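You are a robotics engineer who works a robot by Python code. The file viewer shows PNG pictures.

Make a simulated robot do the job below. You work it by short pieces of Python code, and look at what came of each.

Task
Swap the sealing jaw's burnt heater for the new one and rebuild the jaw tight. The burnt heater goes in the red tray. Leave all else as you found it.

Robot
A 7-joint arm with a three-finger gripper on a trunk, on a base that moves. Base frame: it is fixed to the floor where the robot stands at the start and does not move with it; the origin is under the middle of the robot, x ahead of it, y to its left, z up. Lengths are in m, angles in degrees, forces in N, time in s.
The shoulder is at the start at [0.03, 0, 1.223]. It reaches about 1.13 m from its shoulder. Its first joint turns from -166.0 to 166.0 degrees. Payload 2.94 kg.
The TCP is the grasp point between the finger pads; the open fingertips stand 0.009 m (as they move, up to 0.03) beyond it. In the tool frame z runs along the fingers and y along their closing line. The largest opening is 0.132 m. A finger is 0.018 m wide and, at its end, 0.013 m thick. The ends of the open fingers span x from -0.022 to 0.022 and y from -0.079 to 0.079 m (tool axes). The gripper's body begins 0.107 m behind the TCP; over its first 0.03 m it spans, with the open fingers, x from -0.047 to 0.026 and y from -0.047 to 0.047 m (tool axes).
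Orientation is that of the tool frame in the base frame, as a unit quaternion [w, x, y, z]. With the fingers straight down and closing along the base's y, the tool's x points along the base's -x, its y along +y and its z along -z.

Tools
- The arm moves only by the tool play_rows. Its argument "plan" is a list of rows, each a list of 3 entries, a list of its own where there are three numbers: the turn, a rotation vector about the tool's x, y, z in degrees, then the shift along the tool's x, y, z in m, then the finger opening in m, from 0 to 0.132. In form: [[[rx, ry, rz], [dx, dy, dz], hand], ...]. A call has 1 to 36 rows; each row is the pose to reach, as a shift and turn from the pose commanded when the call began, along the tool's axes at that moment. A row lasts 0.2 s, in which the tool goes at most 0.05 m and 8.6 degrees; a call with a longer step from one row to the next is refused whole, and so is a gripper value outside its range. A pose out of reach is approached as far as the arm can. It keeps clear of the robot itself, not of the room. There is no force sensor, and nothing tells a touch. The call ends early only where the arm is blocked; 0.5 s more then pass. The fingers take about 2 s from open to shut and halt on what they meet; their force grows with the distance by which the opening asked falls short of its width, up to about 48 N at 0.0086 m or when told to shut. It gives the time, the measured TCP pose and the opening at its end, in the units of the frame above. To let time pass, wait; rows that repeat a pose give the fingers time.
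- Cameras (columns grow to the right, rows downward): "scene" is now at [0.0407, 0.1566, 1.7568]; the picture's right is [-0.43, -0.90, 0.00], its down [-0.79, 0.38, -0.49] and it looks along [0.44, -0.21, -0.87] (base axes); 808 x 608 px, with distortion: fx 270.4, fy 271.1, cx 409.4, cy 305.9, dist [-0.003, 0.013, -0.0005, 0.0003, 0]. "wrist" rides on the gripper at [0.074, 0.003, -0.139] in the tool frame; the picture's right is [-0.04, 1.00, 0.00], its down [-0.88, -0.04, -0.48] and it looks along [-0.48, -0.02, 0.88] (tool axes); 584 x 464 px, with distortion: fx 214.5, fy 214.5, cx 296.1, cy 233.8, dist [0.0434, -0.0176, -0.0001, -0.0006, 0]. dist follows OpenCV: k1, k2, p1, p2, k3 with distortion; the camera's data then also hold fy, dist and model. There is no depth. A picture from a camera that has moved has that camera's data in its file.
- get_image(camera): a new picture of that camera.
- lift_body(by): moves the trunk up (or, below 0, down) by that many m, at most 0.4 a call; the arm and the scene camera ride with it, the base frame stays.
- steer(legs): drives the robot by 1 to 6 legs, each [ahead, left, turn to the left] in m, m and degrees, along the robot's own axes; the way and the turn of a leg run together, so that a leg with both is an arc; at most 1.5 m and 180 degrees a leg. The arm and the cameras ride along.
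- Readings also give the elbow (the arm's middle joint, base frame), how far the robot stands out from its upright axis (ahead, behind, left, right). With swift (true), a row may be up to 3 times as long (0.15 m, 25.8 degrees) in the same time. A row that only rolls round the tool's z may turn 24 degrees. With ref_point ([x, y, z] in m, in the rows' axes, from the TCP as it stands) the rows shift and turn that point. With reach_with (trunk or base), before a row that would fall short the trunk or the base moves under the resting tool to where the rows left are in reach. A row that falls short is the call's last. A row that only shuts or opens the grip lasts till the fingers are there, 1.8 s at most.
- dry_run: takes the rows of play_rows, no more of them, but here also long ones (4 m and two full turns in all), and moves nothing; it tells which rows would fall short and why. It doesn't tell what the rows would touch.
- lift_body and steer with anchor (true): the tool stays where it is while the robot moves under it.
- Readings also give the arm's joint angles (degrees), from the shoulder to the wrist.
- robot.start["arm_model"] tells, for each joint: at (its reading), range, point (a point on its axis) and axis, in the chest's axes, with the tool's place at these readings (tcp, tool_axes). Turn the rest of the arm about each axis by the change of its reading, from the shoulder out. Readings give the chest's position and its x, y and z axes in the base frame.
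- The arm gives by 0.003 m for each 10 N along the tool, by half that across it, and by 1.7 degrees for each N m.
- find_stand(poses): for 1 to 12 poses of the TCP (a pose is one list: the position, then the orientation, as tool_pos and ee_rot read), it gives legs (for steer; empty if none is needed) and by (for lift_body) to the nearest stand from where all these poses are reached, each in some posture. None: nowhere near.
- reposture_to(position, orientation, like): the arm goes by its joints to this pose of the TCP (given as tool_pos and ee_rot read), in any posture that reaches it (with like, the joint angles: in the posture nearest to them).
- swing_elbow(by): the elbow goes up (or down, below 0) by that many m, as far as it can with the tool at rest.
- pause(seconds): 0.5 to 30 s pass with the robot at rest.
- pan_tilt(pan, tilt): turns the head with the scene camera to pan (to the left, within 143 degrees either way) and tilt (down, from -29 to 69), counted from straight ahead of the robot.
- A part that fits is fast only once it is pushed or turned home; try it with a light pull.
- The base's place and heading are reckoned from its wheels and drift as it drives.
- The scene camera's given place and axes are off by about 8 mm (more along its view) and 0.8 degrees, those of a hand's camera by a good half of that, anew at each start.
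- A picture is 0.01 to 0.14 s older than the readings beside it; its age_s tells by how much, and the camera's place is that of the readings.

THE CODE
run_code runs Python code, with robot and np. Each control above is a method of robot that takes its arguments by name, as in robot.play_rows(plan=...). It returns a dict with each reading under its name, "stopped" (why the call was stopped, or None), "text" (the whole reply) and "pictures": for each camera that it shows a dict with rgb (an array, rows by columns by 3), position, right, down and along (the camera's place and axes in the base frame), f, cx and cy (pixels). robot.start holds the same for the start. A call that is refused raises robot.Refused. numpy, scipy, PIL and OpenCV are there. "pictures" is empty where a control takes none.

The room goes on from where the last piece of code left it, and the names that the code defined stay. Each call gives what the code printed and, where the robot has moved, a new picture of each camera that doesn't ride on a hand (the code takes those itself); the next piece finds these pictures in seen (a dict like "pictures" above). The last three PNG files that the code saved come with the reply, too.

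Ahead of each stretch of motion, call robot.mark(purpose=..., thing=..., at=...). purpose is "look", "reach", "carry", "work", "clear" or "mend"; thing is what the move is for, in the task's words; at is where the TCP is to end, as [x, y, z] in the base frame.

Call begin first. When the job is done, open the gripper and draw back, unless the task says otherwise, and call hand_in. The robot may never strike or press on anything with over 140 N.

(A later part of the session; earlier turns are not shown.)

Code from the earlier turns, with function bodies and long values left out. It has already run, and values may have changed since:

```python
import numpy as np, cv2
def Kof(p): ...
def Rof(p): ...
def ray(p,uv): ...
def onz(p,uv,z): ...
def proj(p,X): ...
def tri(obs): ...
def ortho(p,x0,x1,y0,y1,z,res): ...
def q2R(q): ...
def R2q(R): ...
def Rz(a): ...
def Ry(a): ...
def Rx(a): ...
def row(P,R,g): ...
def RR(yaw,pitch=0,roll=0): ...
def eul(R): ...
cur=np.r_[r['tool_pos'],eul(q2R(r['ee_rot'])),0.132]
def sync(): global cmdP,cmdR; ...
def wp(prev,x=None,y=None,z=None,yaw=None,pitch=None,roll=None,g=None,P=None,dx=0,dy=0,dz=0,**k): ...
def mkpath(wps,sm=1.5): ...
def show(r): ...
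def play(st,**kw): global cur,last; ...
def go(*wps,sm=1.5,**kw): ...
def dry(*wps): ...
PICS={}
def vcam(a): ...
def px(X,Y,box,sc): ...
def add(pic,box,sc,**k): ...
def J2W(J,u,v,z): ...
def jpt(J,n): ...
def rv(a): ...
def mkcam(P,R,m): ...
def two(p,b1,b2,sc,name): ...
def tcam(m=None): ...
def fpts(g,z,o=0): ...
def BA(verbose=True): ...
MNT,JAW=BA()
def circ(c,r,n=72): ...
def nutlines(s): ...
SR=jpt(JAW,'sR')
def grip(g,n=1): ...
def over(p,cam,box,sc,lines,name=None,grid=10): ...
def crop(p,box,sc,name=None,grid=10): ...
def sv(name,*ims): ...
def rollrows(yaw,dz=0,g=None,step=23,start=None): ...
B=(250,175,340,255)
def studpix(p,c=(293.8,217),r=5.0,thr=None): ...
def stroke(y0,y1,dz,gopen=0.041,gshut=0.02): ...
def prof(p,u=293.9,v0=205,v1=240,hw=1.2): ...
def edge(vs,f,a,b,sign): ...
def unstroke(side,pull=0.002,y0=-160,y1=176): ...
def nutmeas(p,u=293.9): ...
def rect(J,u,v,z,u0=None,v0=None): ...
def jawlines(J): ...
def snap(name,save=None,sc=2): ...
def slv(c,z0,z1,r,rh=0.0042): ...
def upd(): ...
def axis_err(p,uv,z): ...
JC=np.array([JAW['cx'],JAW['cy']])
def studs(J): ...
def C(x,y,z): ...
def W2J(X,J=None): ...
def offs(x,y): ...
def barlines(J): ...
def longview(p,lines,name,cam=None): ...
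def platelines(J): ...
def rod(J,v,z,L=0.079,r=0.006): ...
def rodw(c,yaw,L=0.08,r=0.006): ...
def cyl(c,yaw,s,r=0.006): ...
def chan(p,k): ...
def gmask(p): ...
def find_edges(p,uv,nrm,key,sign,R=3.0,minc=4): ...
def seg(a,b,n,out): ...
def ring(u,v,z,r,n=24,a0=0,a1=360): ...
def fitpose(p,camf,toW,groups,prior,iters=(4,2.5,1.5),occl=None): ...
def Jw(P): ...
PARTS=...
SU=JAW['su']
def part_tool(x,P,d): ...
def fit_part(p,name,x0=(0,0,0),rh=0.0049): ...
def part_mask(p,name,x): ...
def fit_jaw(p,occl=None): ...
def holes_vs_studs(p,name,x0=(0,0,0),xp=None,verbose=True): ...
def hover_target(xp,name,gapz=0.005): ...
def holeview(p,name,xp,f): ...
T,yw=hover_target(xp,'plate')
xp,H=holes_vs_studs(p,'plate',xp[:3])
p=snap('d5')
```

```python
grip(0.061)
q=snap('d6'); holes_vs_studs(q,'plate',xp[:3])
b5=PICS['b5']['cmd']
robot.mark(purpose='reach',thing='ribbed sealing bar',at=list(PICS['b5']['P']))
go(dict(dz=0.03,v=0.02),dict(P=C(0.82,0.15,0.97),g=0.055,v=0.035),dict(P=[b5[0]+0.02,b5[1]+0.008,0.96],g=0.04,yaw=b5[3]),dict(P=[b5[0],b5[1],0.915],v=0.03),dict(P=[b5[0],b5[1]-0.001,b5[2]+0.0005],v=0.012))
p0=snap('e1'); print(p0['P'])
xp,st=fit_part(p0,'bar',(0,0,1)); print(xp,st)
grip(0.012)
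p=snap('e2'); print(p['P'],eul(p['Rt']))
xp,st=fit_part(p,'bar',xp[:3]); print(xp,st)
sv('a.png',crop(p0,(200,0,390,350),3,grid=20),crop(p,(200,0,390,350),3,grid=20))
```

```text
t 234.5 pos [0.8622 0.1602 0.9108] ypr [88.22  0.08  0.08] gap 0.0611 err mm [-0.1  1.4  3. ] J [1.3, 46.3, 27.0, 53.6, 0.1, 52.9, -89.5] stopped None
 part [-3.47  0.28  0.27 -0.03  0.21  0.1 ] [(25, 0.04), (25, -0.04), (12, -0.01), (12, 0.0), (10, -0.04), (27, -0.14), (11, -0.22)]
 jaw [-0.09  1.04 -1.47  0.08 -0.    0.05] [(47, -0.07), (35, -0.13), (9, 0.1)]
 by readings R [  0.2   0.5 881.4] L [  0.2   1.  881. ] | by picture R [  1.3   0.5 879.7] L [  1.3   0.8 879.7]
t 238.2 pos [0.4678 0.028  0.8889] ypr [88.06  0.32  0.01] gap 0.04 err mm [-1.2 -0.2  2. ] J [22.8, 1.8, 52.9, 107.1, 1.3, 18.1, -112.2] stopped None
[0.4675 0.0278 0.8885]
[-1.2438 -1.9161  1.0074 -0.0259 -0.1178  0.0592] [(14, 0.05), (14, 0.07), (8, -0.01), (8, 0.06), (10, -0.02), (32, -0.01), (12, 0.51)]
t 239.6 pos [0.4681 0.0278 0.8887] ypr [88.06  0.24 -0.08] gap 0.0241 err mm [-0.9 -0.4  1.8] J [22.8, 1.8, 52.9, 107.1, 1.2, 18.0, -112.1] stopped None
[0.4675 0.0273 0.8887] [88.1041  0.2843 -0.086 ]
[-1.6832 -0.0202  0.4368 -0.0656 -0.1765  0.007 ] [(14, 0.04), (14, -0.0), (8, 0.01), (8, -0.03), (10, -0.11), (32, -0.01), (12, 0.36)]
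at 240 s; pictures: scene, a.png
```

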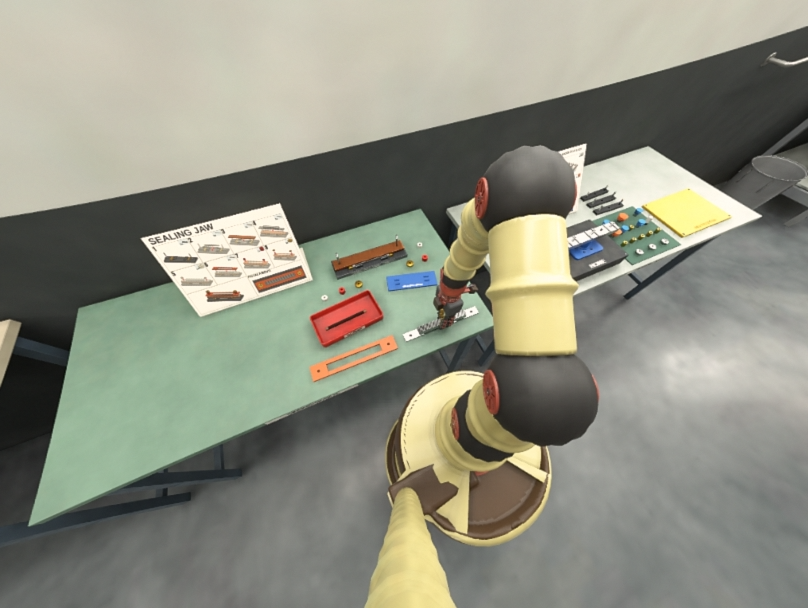

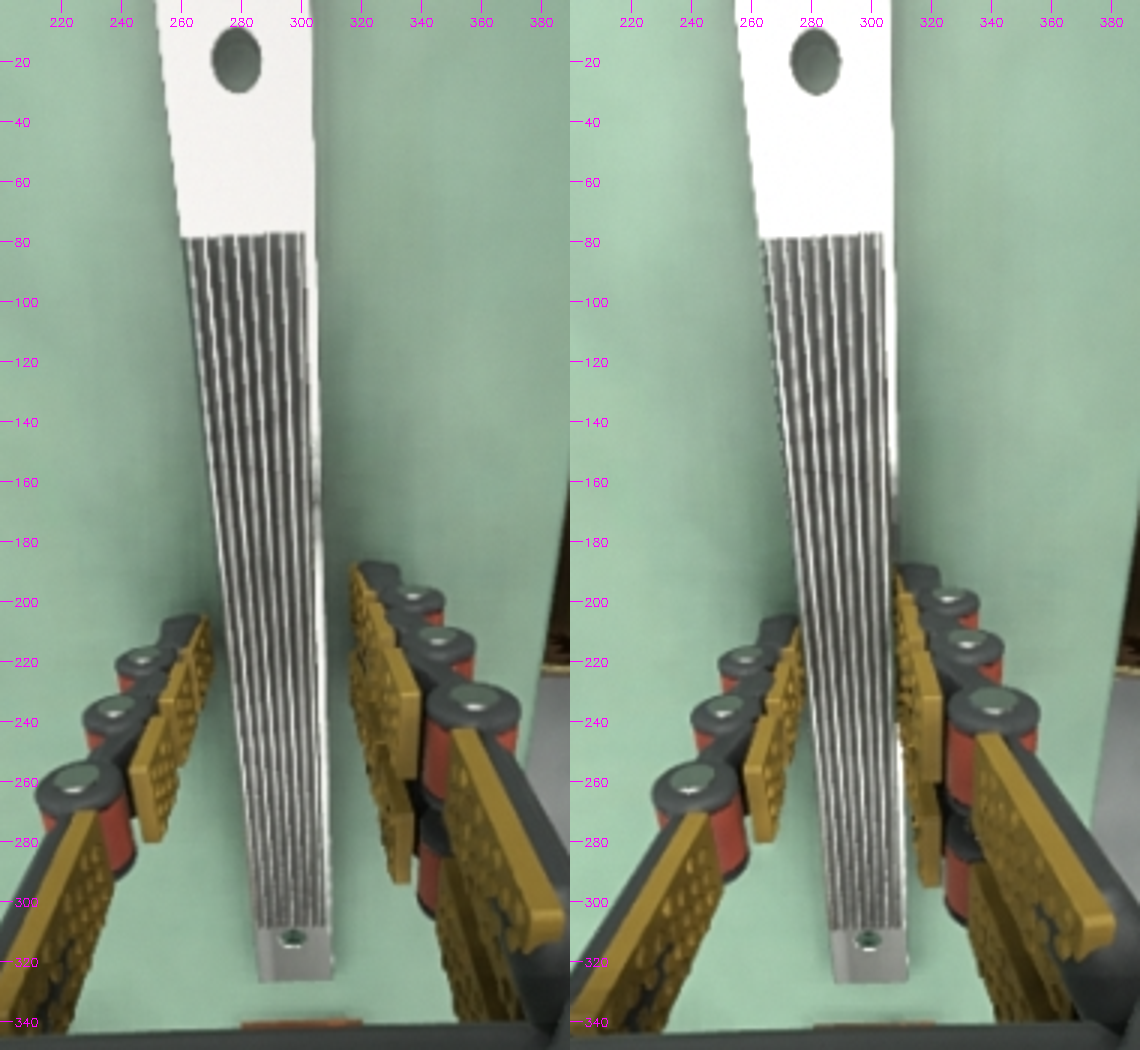

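```python
T,yw=hover_target(xp,'bar'); print(T,yw)
robot.mark(purpose='carry',thing='ribbed sealing bar',at=[T[0],T[1],0.928])
go(dict(dz=0.025,v=0.012),dict(P=C(0.51,0.045,0.97)),dict(P=C(T[0]-0.05,T[1]-0.012,1.013),yaw=yw),dict(P=C(T[0],T[1],1.01),v=0.025),dict(P=C(T[0]+0.0003,T[1],T[2]+0.0005),v=0.008))
p=snap('e3'); print(p['P'],eul(p['Rt']))
xp,H=holes_vs_studs(p,'bar',xp[:3])
holeview(p,'bar',xp,'a.png'); longview(p,[rect(JAW,JAW['bu'],JAW['bv'],JAW['bz'])],'b.png')
```

```text
[0.861  0.1613 0.9955] 88.19591037782378
t 243.3 pos [0.8618 0.1623 0.9941] ypr [88.22  0.24  0.08] gap 0.0241 err mm [-0.5  1.8  0.8] J [1.2, 40.6, 24.2, 56.2, 0.4, 58.5, -89.5] stopped None
[0.8612 0.1622 0.9942] [88.2127  0.2597  0.0857]
 part [-1.85 -0.1   0.68 -0.   -0.02  0.05] [(14, 0.01), (14, 0.2), (8, 0.04), (1, -0.26), (32, -0.18), (12, 0.53)]
 jaw [ 0.46 -0.19 -1.65  0.06 -0.02  0.03] [(37, -0.2), (32, -0.24), (14, -0.01), (4, 0.93)]
 by readings R [  1.3   0.2 952.4] L [  1.3   0.3 953.6] | by picture R [  1.1   0.7 950.6] L [  1.1   0.7 952.1]
at 243 s; pictures: scene, a.png, b.png
```

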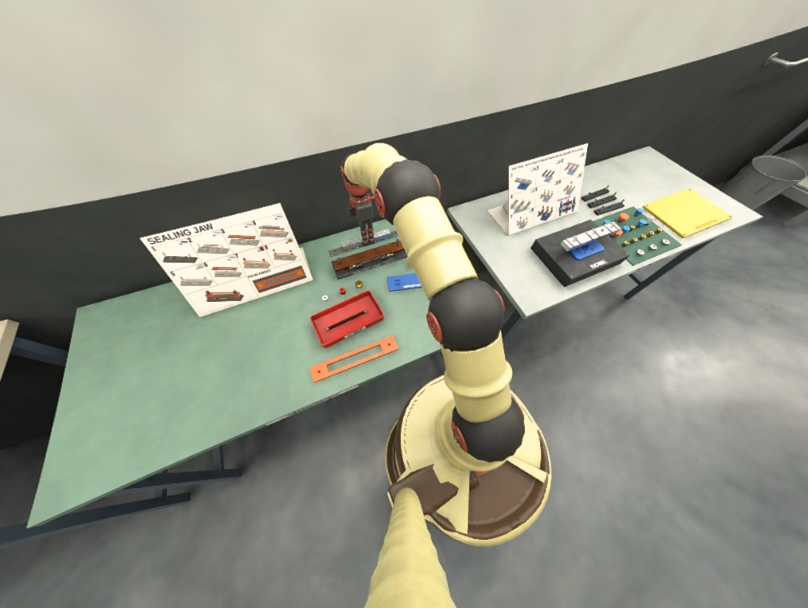

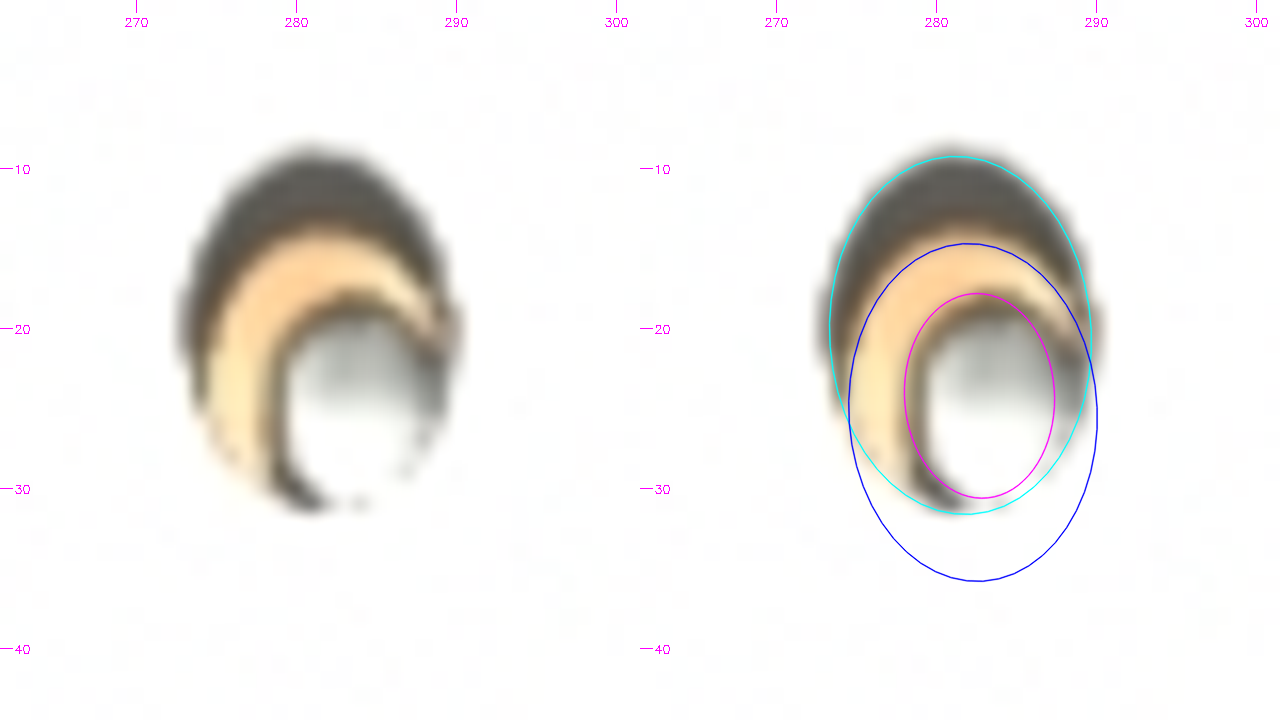

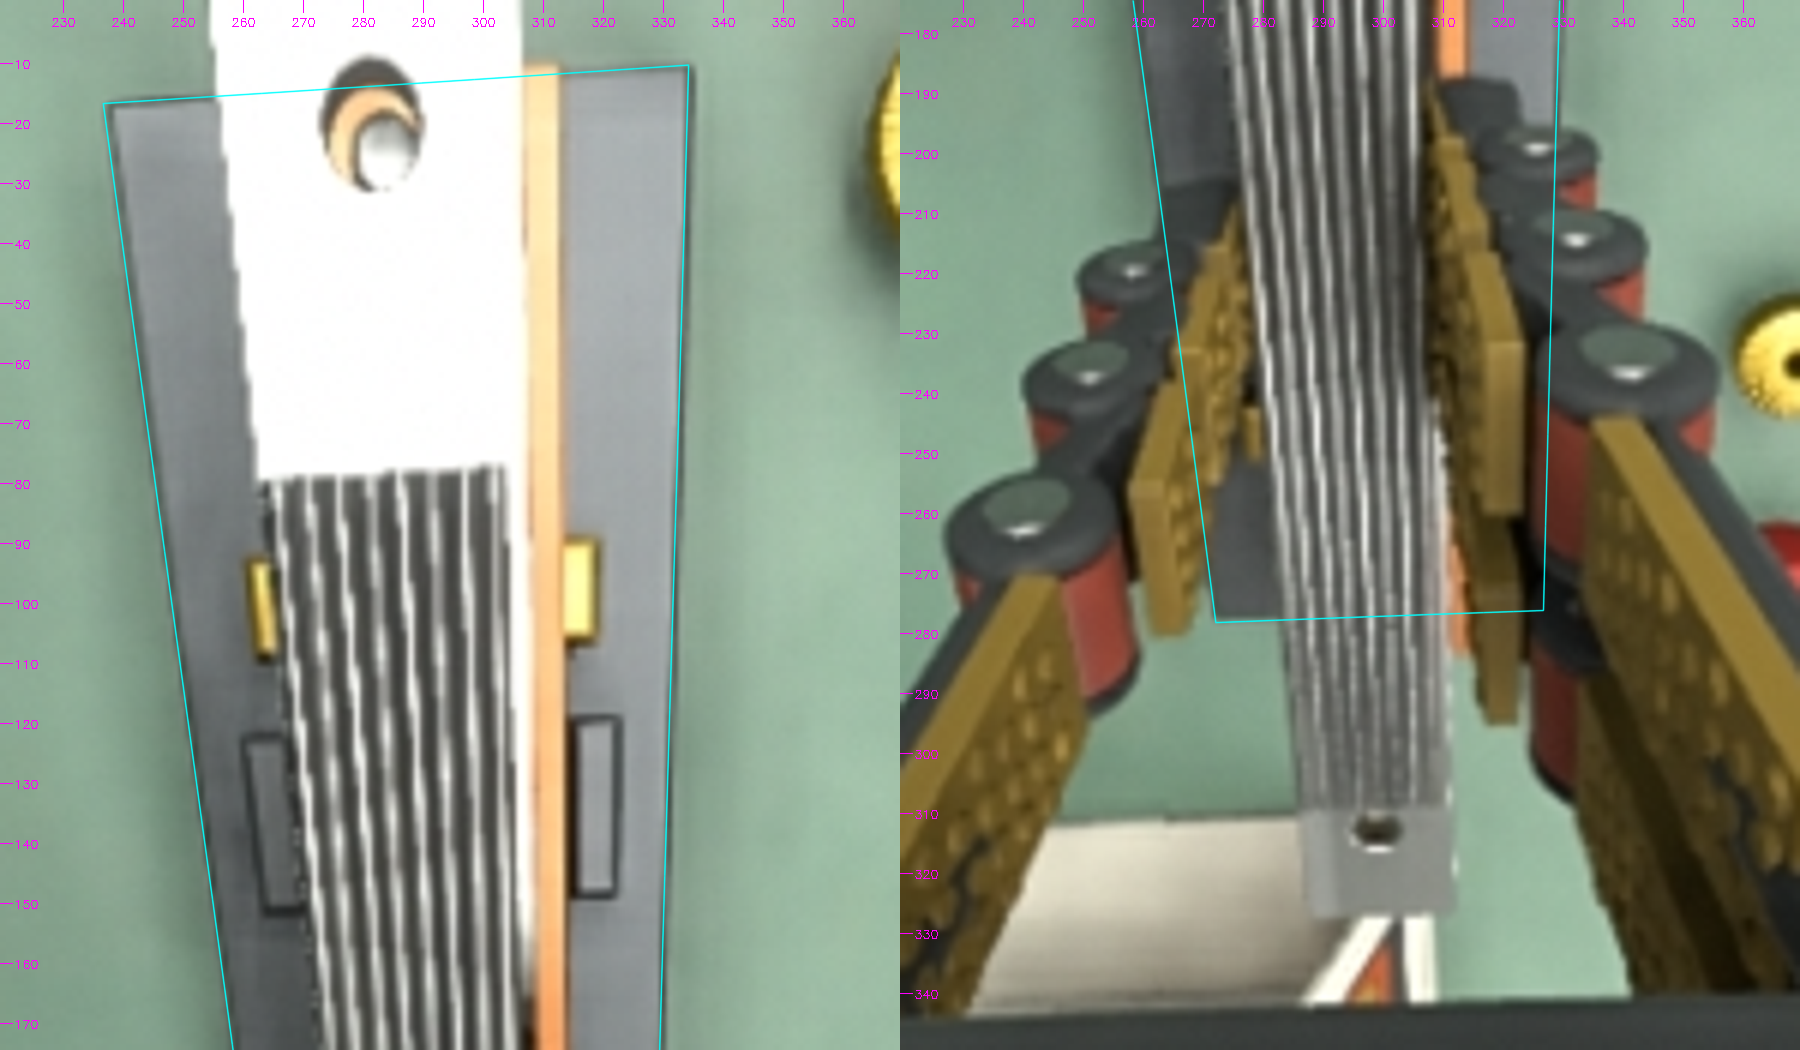

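```python
go(dict(dy=-0.0008,dx=-0.0008,dz=-0.0005,n=1),dict(dz=-0.0105,v=0.004),sm=1)
p=snap('e4'); print(p['P'],eul(p['Rt']))
xp2,H=holes_vs_studs(p,'bar',xp[:3])
sv('a.png',crop(p,(255,0,305,50),12),crop(p,(275,290,325,340),12))
```

```text
t 244.5 pos [0.8604 0.1601 0.9845] ypr [88.22  0.32  0.01] gap 0.0241 err mm [-1.1  0.4  2.2] J [1.4, 40.9, 24.6, 56.4, 0.4, 57.6, -89.7] stopped None
[0.8599 0.1598 0.9846] [88.2538  0.3443  0.0226]
 part [-2.32 -0.08 -0.2   0.08  0.27  0.01] [(14, -0.91), (14, 0.13), (1, -0.05), (8, -0.02), (1, -0.34), (31, -0.1), (12, 0.44)]
 jaw [ 0.64 -0.24 -1.43  0.07 -0.03  0.02] [(37, -0.2), (31, -0.25), (16, -0.0), (5, 0.6)]
 by readings R [ -0.7  -0.9 944.1] L [ -0.7  -1.1 944.5] | by picture R [ -0.9  -0.2 942.6] L [ -0.9  -0.5 943.2]
at 244 s; pictures: scene, a.png
```

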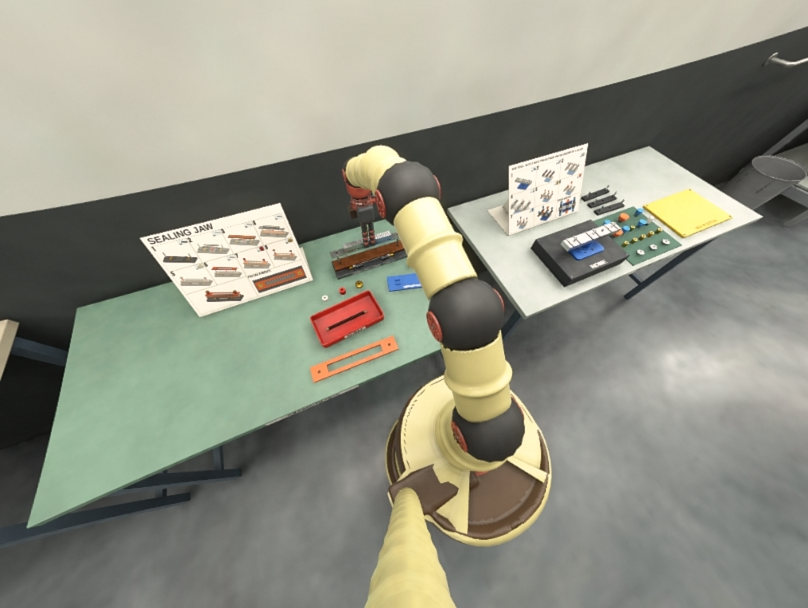

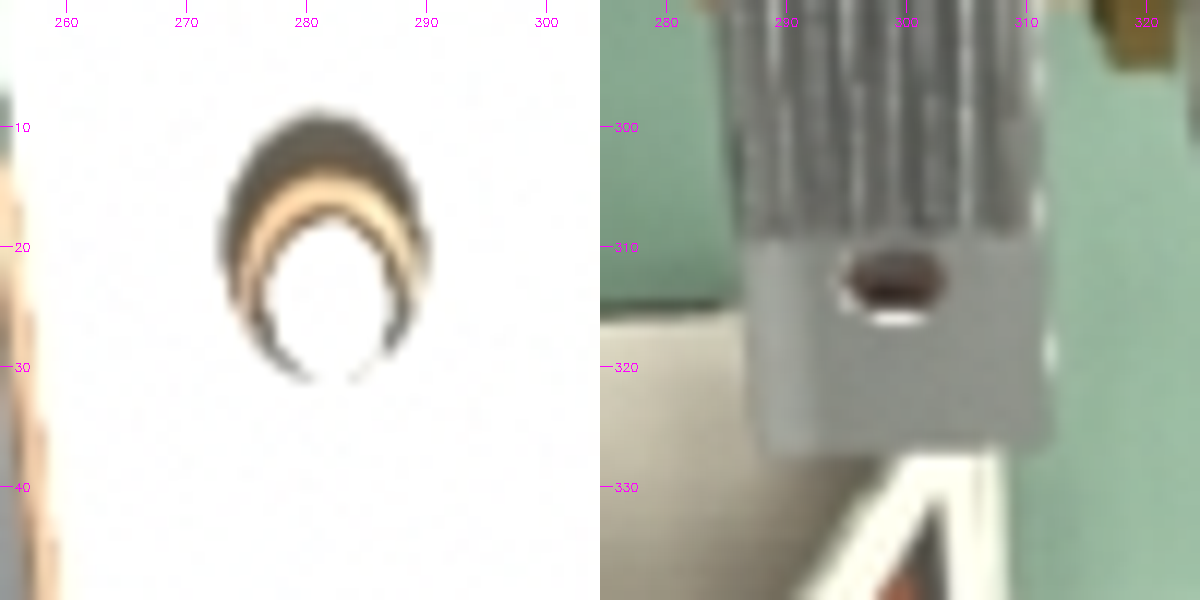

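```python
go(dict(dy=0.0008,dx=0.0002,dz=-0.002,n=1),dict(dz=-0.012,v=0.006),sm=1)
p=snap('e5'); ez=(p['P']-cur[:3])[2]; print(p['P'],ez,eul(p['Rt']))
a=crop(p,(275,290,325,340),12)
if ez<0.004 and abs(eul(p['Rt'])[1])<0.7:
    go(dict(z=0.94,v=0.012),dict(z=0.9283-0.0022-0.0012,v=0.006))
    p=snap('e6'); print(p['P'],eul(p['Rt']))
    holes_vs_studs(p,'bar',xp=xp)
sv('b.png',a)
sv('a.png',crop(p,(200,0,390,350),3,grid=20),crop(PICS['b2'],(200,0,390,350),3,grid=20))
```

```text
t 245.7 pos [0.8614 0.1609 0.972 ] ypr [88.22  0.32  0.01] gap 0.0241 err mm [-0.3  0.4  3.7] J [1.2, 41.7, 25.0, 56.2, 0.4, 56.6, -89.6] stopped None
[0.8608 0.1611 0.9715] 0.00327282041626753 [88.1936  0.3015  0.0427]
t 247.3 pos [0.8615 0.1623 0.9269] ypr [88.22  0.24 -0.08] gap 0.0241 err mm [-0.2  1.8  2. ] J [1.2, 44.6, 26.1, 55.4, 0.4, 53.4, -89.6] stopped None
[0.8606 0.1617 0.9269] [88.1699  0.2632  0.0367]
 jaw [ 0.11  1.   -0.7   0.07 -0.01  0.06] [(38, -0.08), (26, -0.11), (10, 0.11)]
 by readings R [  0.8  -0.4 885.1] L [  0.8  -0.1 886.3] | by picture R [  1.8  -0.2 884.2] L [  1.8  -0.2 885.8]
at 247 s; pictures: scene, b.png, a.png
```

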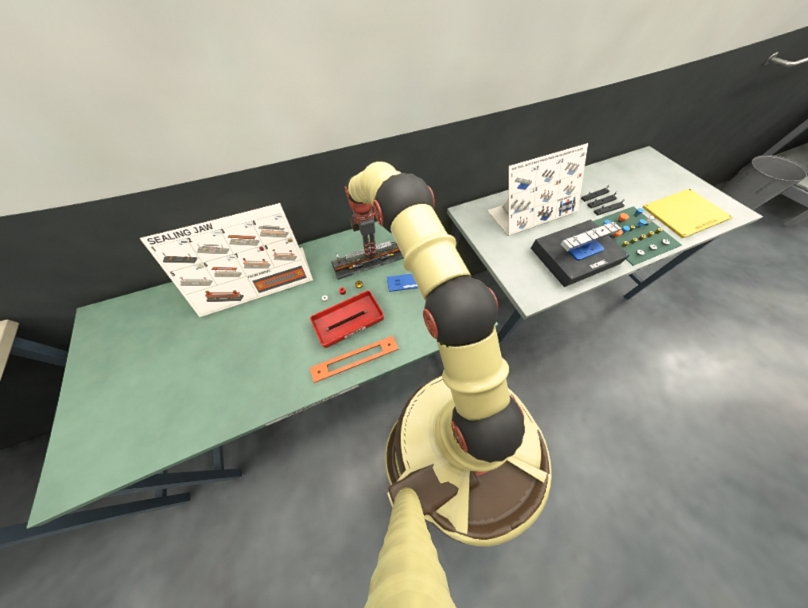

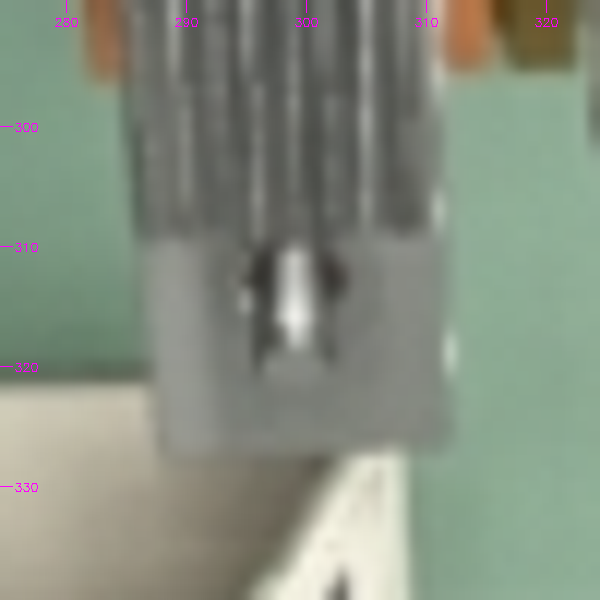

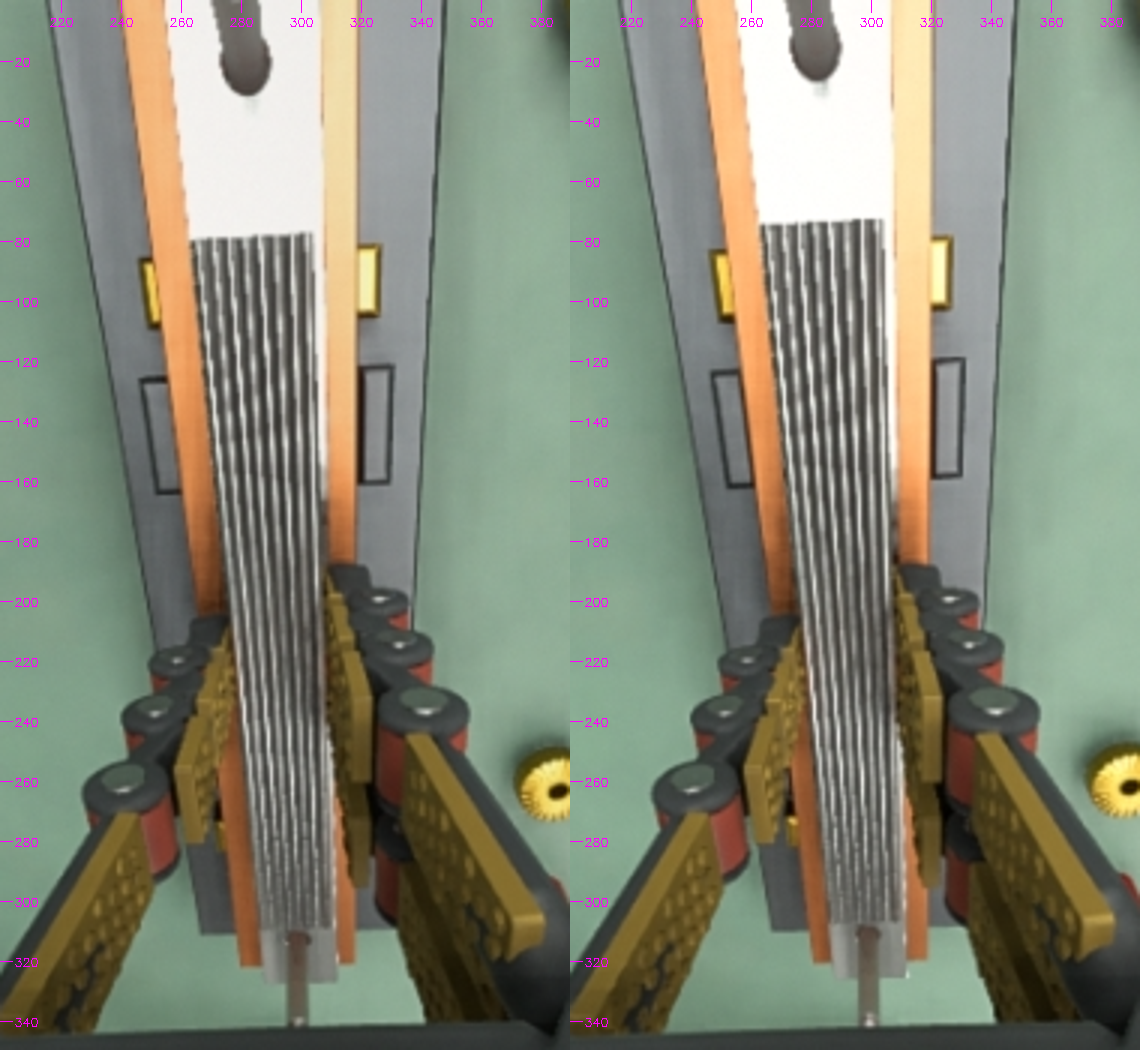

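```python
a=wp(cur,dy=-0.0009,dz=0.0003); play([a,a,wp(a,g=0.04)])
q=snap('e7'); xq,_=holes_vs_studs(q,'bar',xp[:3])
s5=PICS['sq5']['cmd']
robot.mark(purpose='reach',thing='right white spacer',at=list(PICS['sq5']['P']))
go(dict(dz=0.035,v=0.02),dict(P=C(0.845,0.12,0.99),g=0.038,v=0.035),dict(P=[s5[0]-0.003,s5[1]+0.03,0.985],yaw=s5[3],g=0.036),dict(P=[s5[0],s5[1],0.94]),dict(P=[s5[0],s5[1],0.898],v=0.02))
p=snap('f1'); print(p['P'])
sv('a.png',crop(q,(200,0,390,350),3,grid=20),crop(PICS['b2'],(200,0,390,350),3,grid=20)); crop(p,B,8,'b.png');
```

```text
t 248.6 pos [0.862  0.1605 0.9275] ypr [88.22  0.24 -0.08] gap 0.0396 err mm [0.3 0.9 2.3] J [1.3, 45.2, 25.8, 54.9, 0.3, 53.8, -89.6] stopped None
 part [-2.2   0.36  1.39 -0.   -0.3  -0.04] [(14, 0.17), (14, 0.32), (1, -0.17), (1, 0.05), (7, -0.06), (26, -0.16), (10, 0.05)]
 jaw [ 0.57  0.61 -0.42  0.05 -0.02 -0.01] [(41, -0.05), (24, -0.08), (13, 0.05)]
 by readings R [ -0.    0.1 884.1] L [ -0.   -0.4 886.4] | by picture R [  0.7   0.6 883.6] L [  0.6   0.2 886.1]
t 252.0 pos [ 0.8466 -0.0652  0.8993] ypr [88.22  0.33 -0.16] gap 0.0366 err mm [0.6 0.6 1.3] J [18.3, 51.6, 23.4, 49.9, 0.5, 54.7, -106.8] stopped None
[ 0.8461 -0.0654  0.8994]
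at 252 s; pictures: scene, a.png, b.png
```

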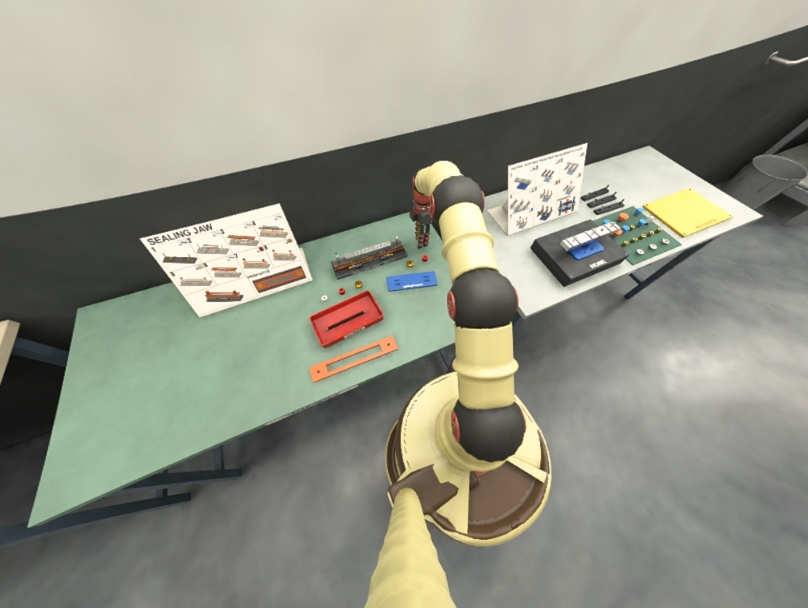

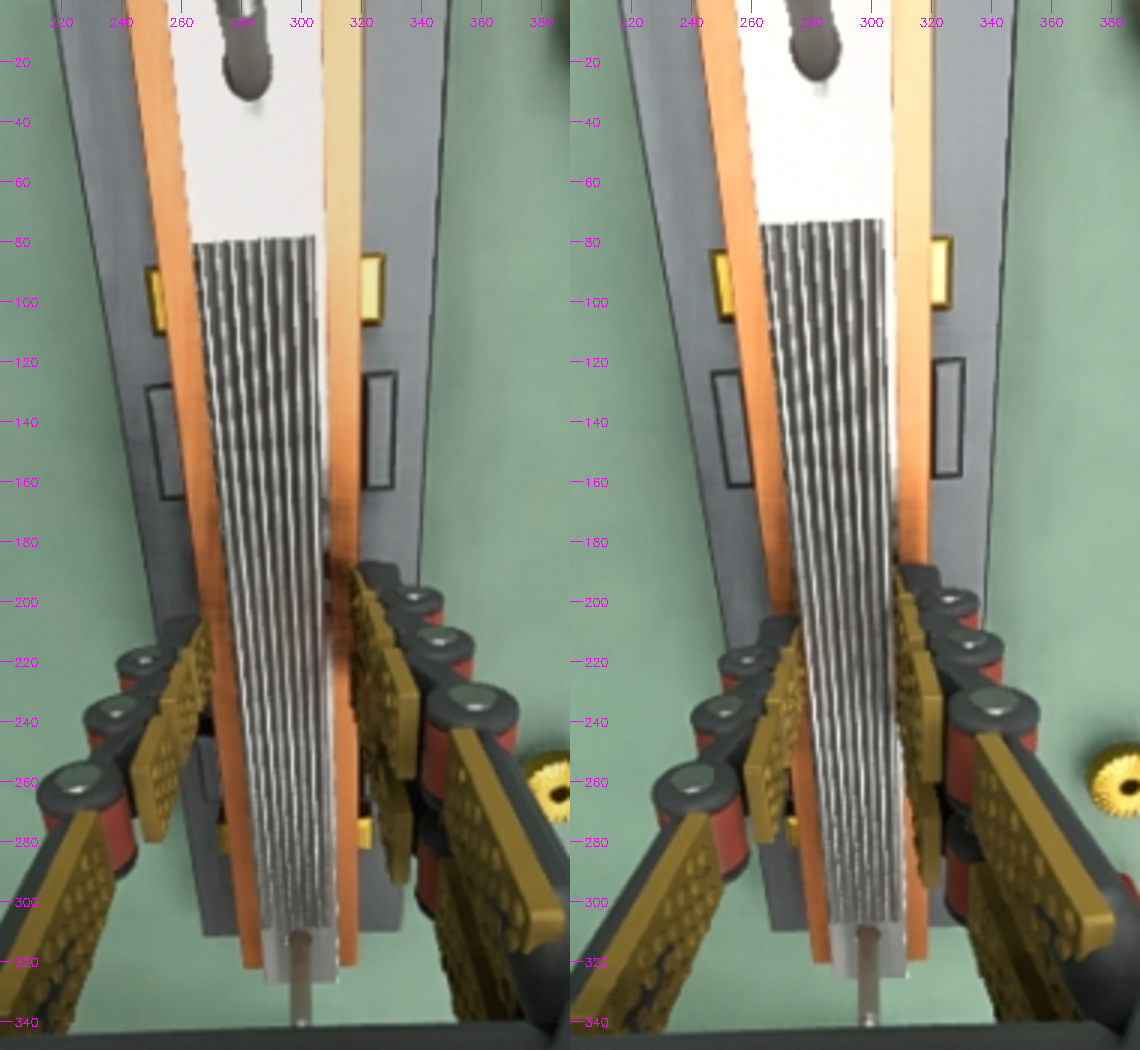

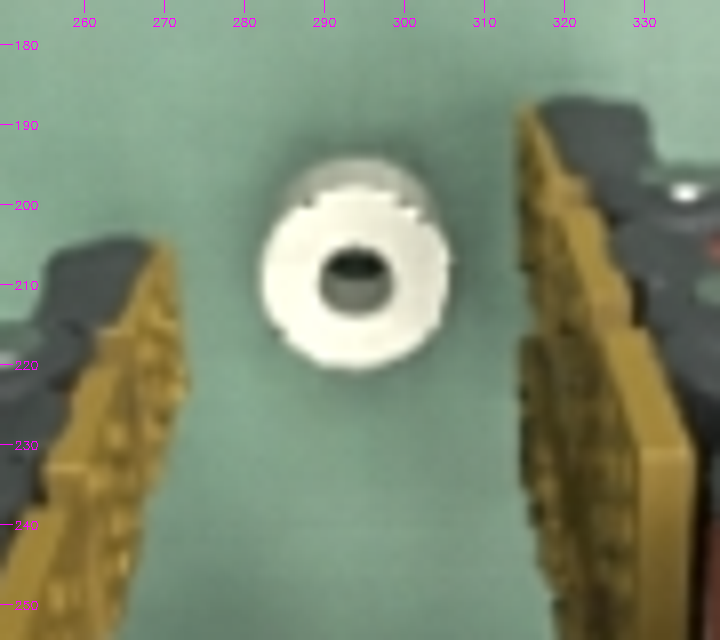

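```python
def fit_ring(p,ztool,R,rh,key,x0=(0,0),sz=1.0,sgn=-1,hkey=None):
    "centre (tool frame) of a ring's top face"
    d=dict(tz=ztool); x0=np.r_[x0,0,0,0,0]
    G=[(*ring(0,0,0,R,20,-55,55),key,sgn),(*ring(0,0,0,rh,32),hkey or key,1)]
    global gmask
    gm=gmask; gmask=lambda p:np.zeros((464,584),np.uint8)
    try: x,st=fitpose(p,lambda x:tcam(),lambda x,P:part_tool(x+x0,P,d),G,[3,3,sz,0.01,0.01,0.01],iters=(3,2,1.5))
    finally: gmask=gm
    return (x+x0)[:3]*1e-3+[0,0,ztool],st
def fit_end(p,side,occl=None):
    bu,bv,bz=JAW['bu'],JAW['bv']+0.0003,JAW['bz']
    if side=='R':
        G=[(*seg((-0.15,bv,bz),(0.1,bv,bz),50,(0,1,0)),'lum',1),(*seg((-0.15,-bv,bz),(0.1,-bv,bz),50,(0,-1,0)),'lum',1),(*seg((-bu,-bv+.003,JAW['tz']),(-bu,bv-.003,JAW['tz']),40,(-1,0,0)),'lum',1)]
    else:
        G=[(*seg((0.0,bv,bz),(0.15,bv,bz),50,(0,1,0)),'lum',1),(*seg((0.0,-bv,bz),(0.15,-bv,bz),50,(0,-1,0)),'lum',1),
           (*seg((bu,-bv+.002,bz),(bu,-0.028,bz),8,(1,0,0)),'lum',1),(*seg((bu,bv-.002,bz),(bu,0.028,bz),8,(1,0,0)),'lum',1),
           (*seg((0.0405,-0.033,0.8765),(0.0405,-0.027,0.8765),8,(-1,0,0)),'lum',1),(*seg((0.0405,0.033,0.8765),(0.0405,0.027,0.8765),8,(-1,0,0)),'lum',1)]
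    camf=lambda x: mkcam(p['P']+x[:3]*1e-3,rv(x[3:])@p['Rt'],MNT)
    x,st=fitpose(p,camf,lambda x,P:Jw(P),G,[0.7,0.7,0.6,0.08,0.08,0.1],iters=(2.5,1.5),occl=occl)
    return p['P']+x[:3]*1e-3,rv(x[3:])@p['Rt'],x,st
for n,side,uv in [('sq1','R',(292.4,209.8)),('sr1','R',(291.8,208.2)),('sq3','R',(292.2,244.7)),('sr2','R',(293.4,228.2)),('sp2','L',(294.1,243.7)),('sp3','L',(293.0,243.9))]:
    pp=PICS[n]; P,R,x,st=fit_end(pp,side); s0=np.array([SU*(1 if side=='L' else -1),0,JAW['sz']])
    print(n,'readings',((W2J(onz(pp['cam'],uv,JAW['sz']))-s0)*1e3).round(1),'fit',((W2J(onz(mkcam(P,R,MNT),uv,JAW['sz']))-s0)*1e3).round(1),x.round(2),st)
c,st=fit_ring(p,0.0392,0.0108,0.0045,'lum'); print(c,st)
for n in ['sq4','sp4']: print(n,fit_ring(PICS[n],0.0195,0.0108,0.0045,'lum'))
for n in ['sl3','sr3']: print(n,fit_ring(PICS[n],0.0145,0.0117,0.0044,'rg',hkey='r'))
for n in ['pk1','pk2']: print(n,fit_ring(PICS[n],0.0188,0.015,0.0044,'red',hkey='r'))
```

```text
sq1 readings [ 0.6 -0.3  0. ] fit [ 0.5 -0.1  0. ] [ 0.22  0.18 -0.72 -0.   -0.   -0.02] [(32, -0.06), (10, -0.44), (40, -0.02)]
sr1 readings [-0.  -0.9  0. ] fit [ 0.2 -0.1  0. ] [ 0.83  0.64 -1.08 -0.02 -0.02 -0.02] [(37, -0.09), (18, -0.52), (40, -0.02)]
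sq3 readings [-0.4 -0.2  0. ] fit [0.1 0.2 0. ] [ 0.46  0.91 -0.57  0.01 -0.    0.02] [(25, -0.02), (9, -0.28), (40, -0.0)]
sr2 readings [-0.2 -0.5  0. ] fit [-0.  -0.2  0. ] [ 0.36  0.51 -0.65  0.02 -0.01  0.02] [(28, -0.02), (12, -0.27), (40, 0.01)]
sp2 readings [-1.7 -1.5  0. ] fit [-1.3  0.   0. ] [ 1.59  0.8  -0.71  0.03 -0.02  0.02] [(42, -0.05), (39, -0.03), (8, -0.04), (8, -0.01)]
sp3 readings [-1.3 -0.2  0. ] fit [-1.5  0.2  0. ] [ 0.55  0.93 -1.83  0.04 -0.   -0.03] [(43, -0.07), (41, -0.08), (8, -0.05), (8, -0.0)]
[-0.0007  0.0006  0.0401] [(20, 0.07), (32, 0.31)]
sq4 (array([-0.    ,  0.0001,  0.0203]), [(20, 0.0), (32, 0.18)])
sp4 (array([-0.0002,  0.0003,  0.0204]), [(20, 0.0), (32, 0.25)])
sl3 (array([-0.0017,  0.0007,  0.0147]), [(20, -0.04), (32, 0.13)])
sr3 (array([-0.0005, -0.    ,  0.0152]), [(20, 0.02), (32, 0.11)])
pk1 (array([-0.0003,  0.0005,  0.0199]), [(20, 0.04), (32, 0.18)])
pk2 (array([-0.0004, -0.0001,  0.02  ]), [(20, 0.03), (32, 0.16)])
at 252 s; pictures: none, as the robot has not moved
```

```python
STUD={'R':np.array([-SU+0.0002,0,JAW['sz']]),'L':np.array([SU-0.0012,0,JAW['sz']])}
def ring_vs_stud(p,c,h,side):
    "offset of a held ring's lower hole mouth from the stud tip, base axes"
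    m=np.zeros((464,584),np.uint8); cv2.circle(m,(293,214),24,1,-1)
    P,R,x,st=fit_end(p,side,m); b=np.array(c)+[0,0,h]; S=Jw(STUD[side][None])[0]
    d0=p['P']+p['Rt']@b-S; d1=P+R@b-S
    print(' ring',(np.array(c)*1e3).round(1),'vs stud: readings',(d0*1e3).round(1),'picture',(d1*1e3).round(1),st)
    return d1,mkcam(P,R,MNT)
def ringview(p,cam,side,z0,name):
    S=Jw(STUD[side][None])[0]
    sv(name,crop(p,(262,165,326,240),10),over(p,cam,(262,165,326,240),10,[circ([S[0],S[1],z0],0.004),circ(S,0.003)]))
d=p['Rt']@(c-[0,0,0.0203])
go(dict(dx=d[0]*0.7,dy=d[1]*0.7,dz=d[2]+0.0003,v=0.012))
grip(0.015)
p=snap('f2'); c,st=fit_ring(p,0.0203,0.0108,0.0045,'lum'); print(c,st,p['P'])
robot.mark(purpose='carry',thing='right white spacer',at=[SR[0],SR[1],0.9275])
zh=JAW['sz']+0.005+c[2]+0.0118
go(dict(dz=0.04,v=0.025),dict(P=C(0.848,-0.035,0.995),v=0.04),dict(P=C(SR[0]-0.0003,SR[1]-0.001,1.0),v=0.03),dict(P=C(SR[0]-0.0003,SR[1]-0.001,zh),v=0.008))
p=snap('f3'); c,st=fit_ring(p,c[2],0.0108,0.0045,'lum',x0=c[:2]*1e3); d,cam=ring_vs_stud(p,c,0.0118,'R'); ringview(p,cam,'R',0.8955,'a.png')
```

```text
t 253.1 pos [ 0.8439 -0.0631  0.8812] ypr [88.22  0.33 -0.16] gap 0.0366 err mm [-1.7  2.1  2.6] J [18.2, 53.0, 23.7, 49.4, 0.5, 53.5, -106.7] stopped None
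t 254.9 pos [ 0.8437 -0.0628  0.8813] ypr [88.22  0.24  0.08] gap 0.0205 err mm [-1.9  2.4  2.7] J [18.2, 53.1, 23.6, 49.3, 0.3, 53.8, -106.5] stopped None
[0.0008 0.     0.0213] [(20, 0.05), (32, 0.25)] [ 0.8438 -0.0632  0.8804]
t 257.9 pos [0.8564 0.0369 0.9879] ypr [88.22  0.24  0.08] gap 0.0205 err mm [-1.4  1.   2.9] J [10.6, 43.0, 22.7, 55.0, 0.3, 59.1, -98.9] stopped None
 ring [ 0.5  0.  21.9] vs stud: readings [-1.2 -1.5  4.8] picture [-1.4 -0.   4.3] [(25, -0.1), (7, -0.69), (40, -0.05)]
at 258 s; pictures: scene, a.png
```

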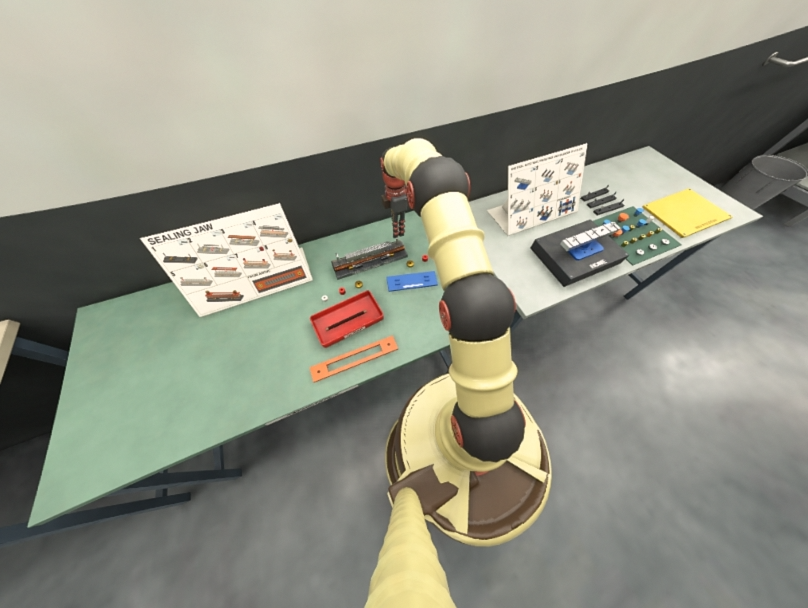

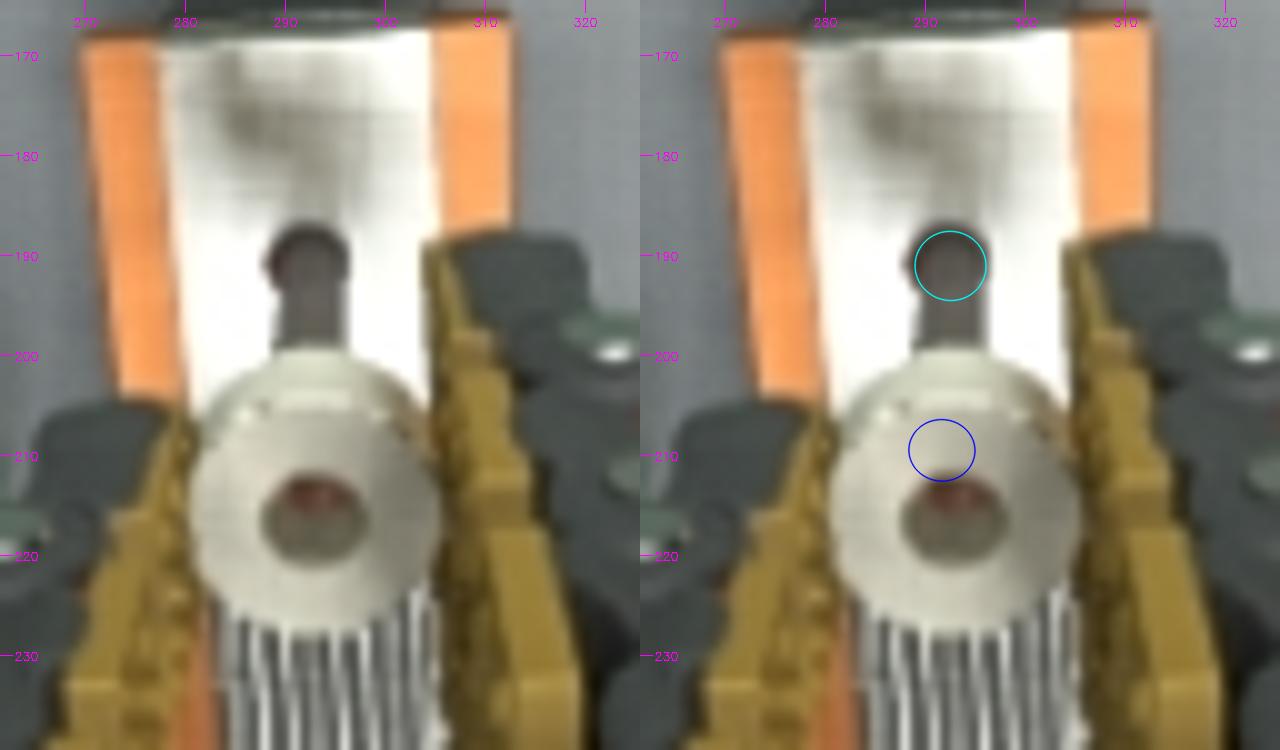

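```python
def start_ring(d,depth,tag):
    go(dict(dx=-d[0],dy=-d[1],dz=-0.001,n=1),dict(dz=-(d[2]-0.001+depth),v=0.004),sm=1)
    p=snap(tag); ez=(p['P']-cur[:3])[2]; print(' z error',round(ez*1e3,1)); return p,ez
p,ez=start_ring(d*[0.95,0.95,1],0.006,'f4')
a=crop(p,(262,185,326,250),10)
if ez<0.0042:
    go(dict(z=0.94,v=0.014),dict(z=0.8955+c[2]+0.0118-0.0026-0.0012,v=0.006))
    q=snap('f5'); print(q['P'],fit_ring(q,c[2],0.0108,0.0045,'lum'))
    sv('a.png',a,crop(q,(262,185,326,250),10))
else: sv('a.png',a)
```

```text
t 259.1 pos [0.8595 0.0373 0.9807] ypr [88.22  0.24 -0.08] gap 0.0205 err mm [0.4 1.4 6. ] J [10.7, 44.0, 22.6, 54.3, 0.3, 58.7, -99.0] stopped None
 z error 6.6
at 259 s; pictures: scene, a.png
```

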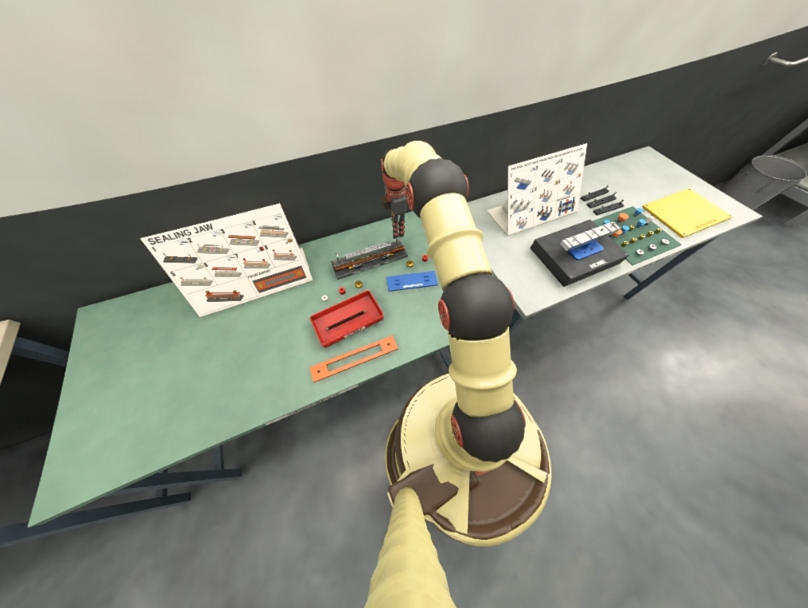

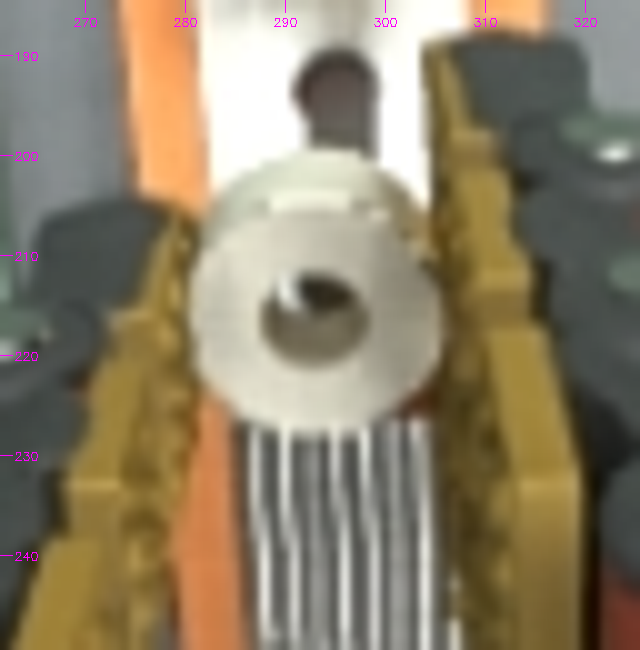

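```python
c2_,st=fit_ring(p,c[2],0.0108,0.0045,'lum',x0=c[:2]*1e3); print(c2_)
def fit_end(p,side,occl=None):
    bu,bv,bz=JAW['bu'],JAW['bv']+0.0003,JAW['bz']
    if side=='R':
        G=[(*seg((-0.15,bv,bz),(0.1,bv,bz),50,(0,1,0)),'lum',1),(*seg((-0.15,-bv,bz),(0.1,-bv,bz),50,(0,-1,0)),'lum',1),(*seg((-bu,-bv+.003,JAW['tz']),(-bu,bv-.003,JAW['tz']),40,(-1,0,0)),'lum',1)]
    else:
        G=[(*seg((0.0,bv,bz),(0.15,bv,bz),50,(0,1,0)),'lum',1),(*seg((0.0,-bv,bz),(0.15,-bv,bz),50,(0,-1,0)),'lum',1),
           (*seg((bu,-bv+.002,bz),(bu,-0.028,bz),8,(1,0,0)),'lum',1),(*seg((bu,bv-.002,bz),(bu,0.028,bz),8,(1,0,0)),'lum',1),
           (*seg((0.0405,-0.033,0.8765),(0.0405,-0.027,0.8765),8,(-1,0,0)),'lum',1),(*seg((0.0405,0.033,0.8765),(0.0405,0.027,0.8765),8,(-1,0,0)),'lum',1)]
    camf=lambda x: mkcam(p['P']+x[:3]*1e-3,rv(x[3:])@p['Rt'],MNT)
    x,st=fitpose(p,camf,lambda x,P:Jw(P),G,[0.7,0.7,0.6,0.08,0.08,0.1],iters=(2.5,1.5),occl=occl)
    return p['P']+x[:3]*1e-3,rv(x[3:])@p['Rt'],x,st
d,cam=ring_vs_stud(p,c2_,0.0118,'R'); ringview(p,cam,'R',0.8955,'a.png')
# how the true hand follows the command near the jaw
for n in ['d3','d4','d5','d6','e3','e4','e5','e6','e7','f3','f4']:
    pp=PICS[n]; print(n,pp['cmd'][:3],((pp['P']-pp['cmd'][:3])*1e3).round(1),eul(pp['Rt']).round(2))
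```

```text
[ 0.0004 -0.      0.0224]
 ring [ 0.4 -0.  22.4] vs stud: readings [ 1.7 -0.9 -2.4] picture [ 1.4 -1.  -3.1] [(27, -0.09), (7, -0.96), (40, 0.01)]
d3 [0.862  0.1586 0.9837] [-1.9  0.5  2.6] [88.06  0.18 -0.  ]
d4 [0.8619 0.1582 0.9707] [-2.1  0.2  2.3] [88.13  0.19  0.06]
d5 [0.8623 0.1588 0.9078] [-2.   1.3  3.4] [88.17  0.06  0.08]
d6 [0.8623 0.1588 0.9078] [-0.2  0.9  3.6] [88.18  0.13  0.09]
e3 [0.8623 0.1605 0.9933] [-1.   1.7  0.9] [88.21  0.26  0.09]
e4 [0.8615 0.1597 0.9823] [-1.6  0.1  2.3] [88.25  0.34  0.02]
e5 [0.8617 0.1605 0.9683] [-0.9  0.6  3.3] [88.19  0.3   0.04]
e6 [0.8617 0.1605 0.9249] [-1.   1.2  2. ] [88.17  0.26  0.04]
e7 [0.8617 0.1596 0.9252] [-0.5  1.   1.9] [88.25  0.22 -0.03]
f3 [0.8578 0.0359 0.985 ] [-1.8  0.9  3.1] [88.19  0.2   0.15]
f4 [0.8591 0.0359 0.9747] [-0.4  1.3  6.6] [88.21  0.23 -0.08]
at 259 s; pictures: a.png
```

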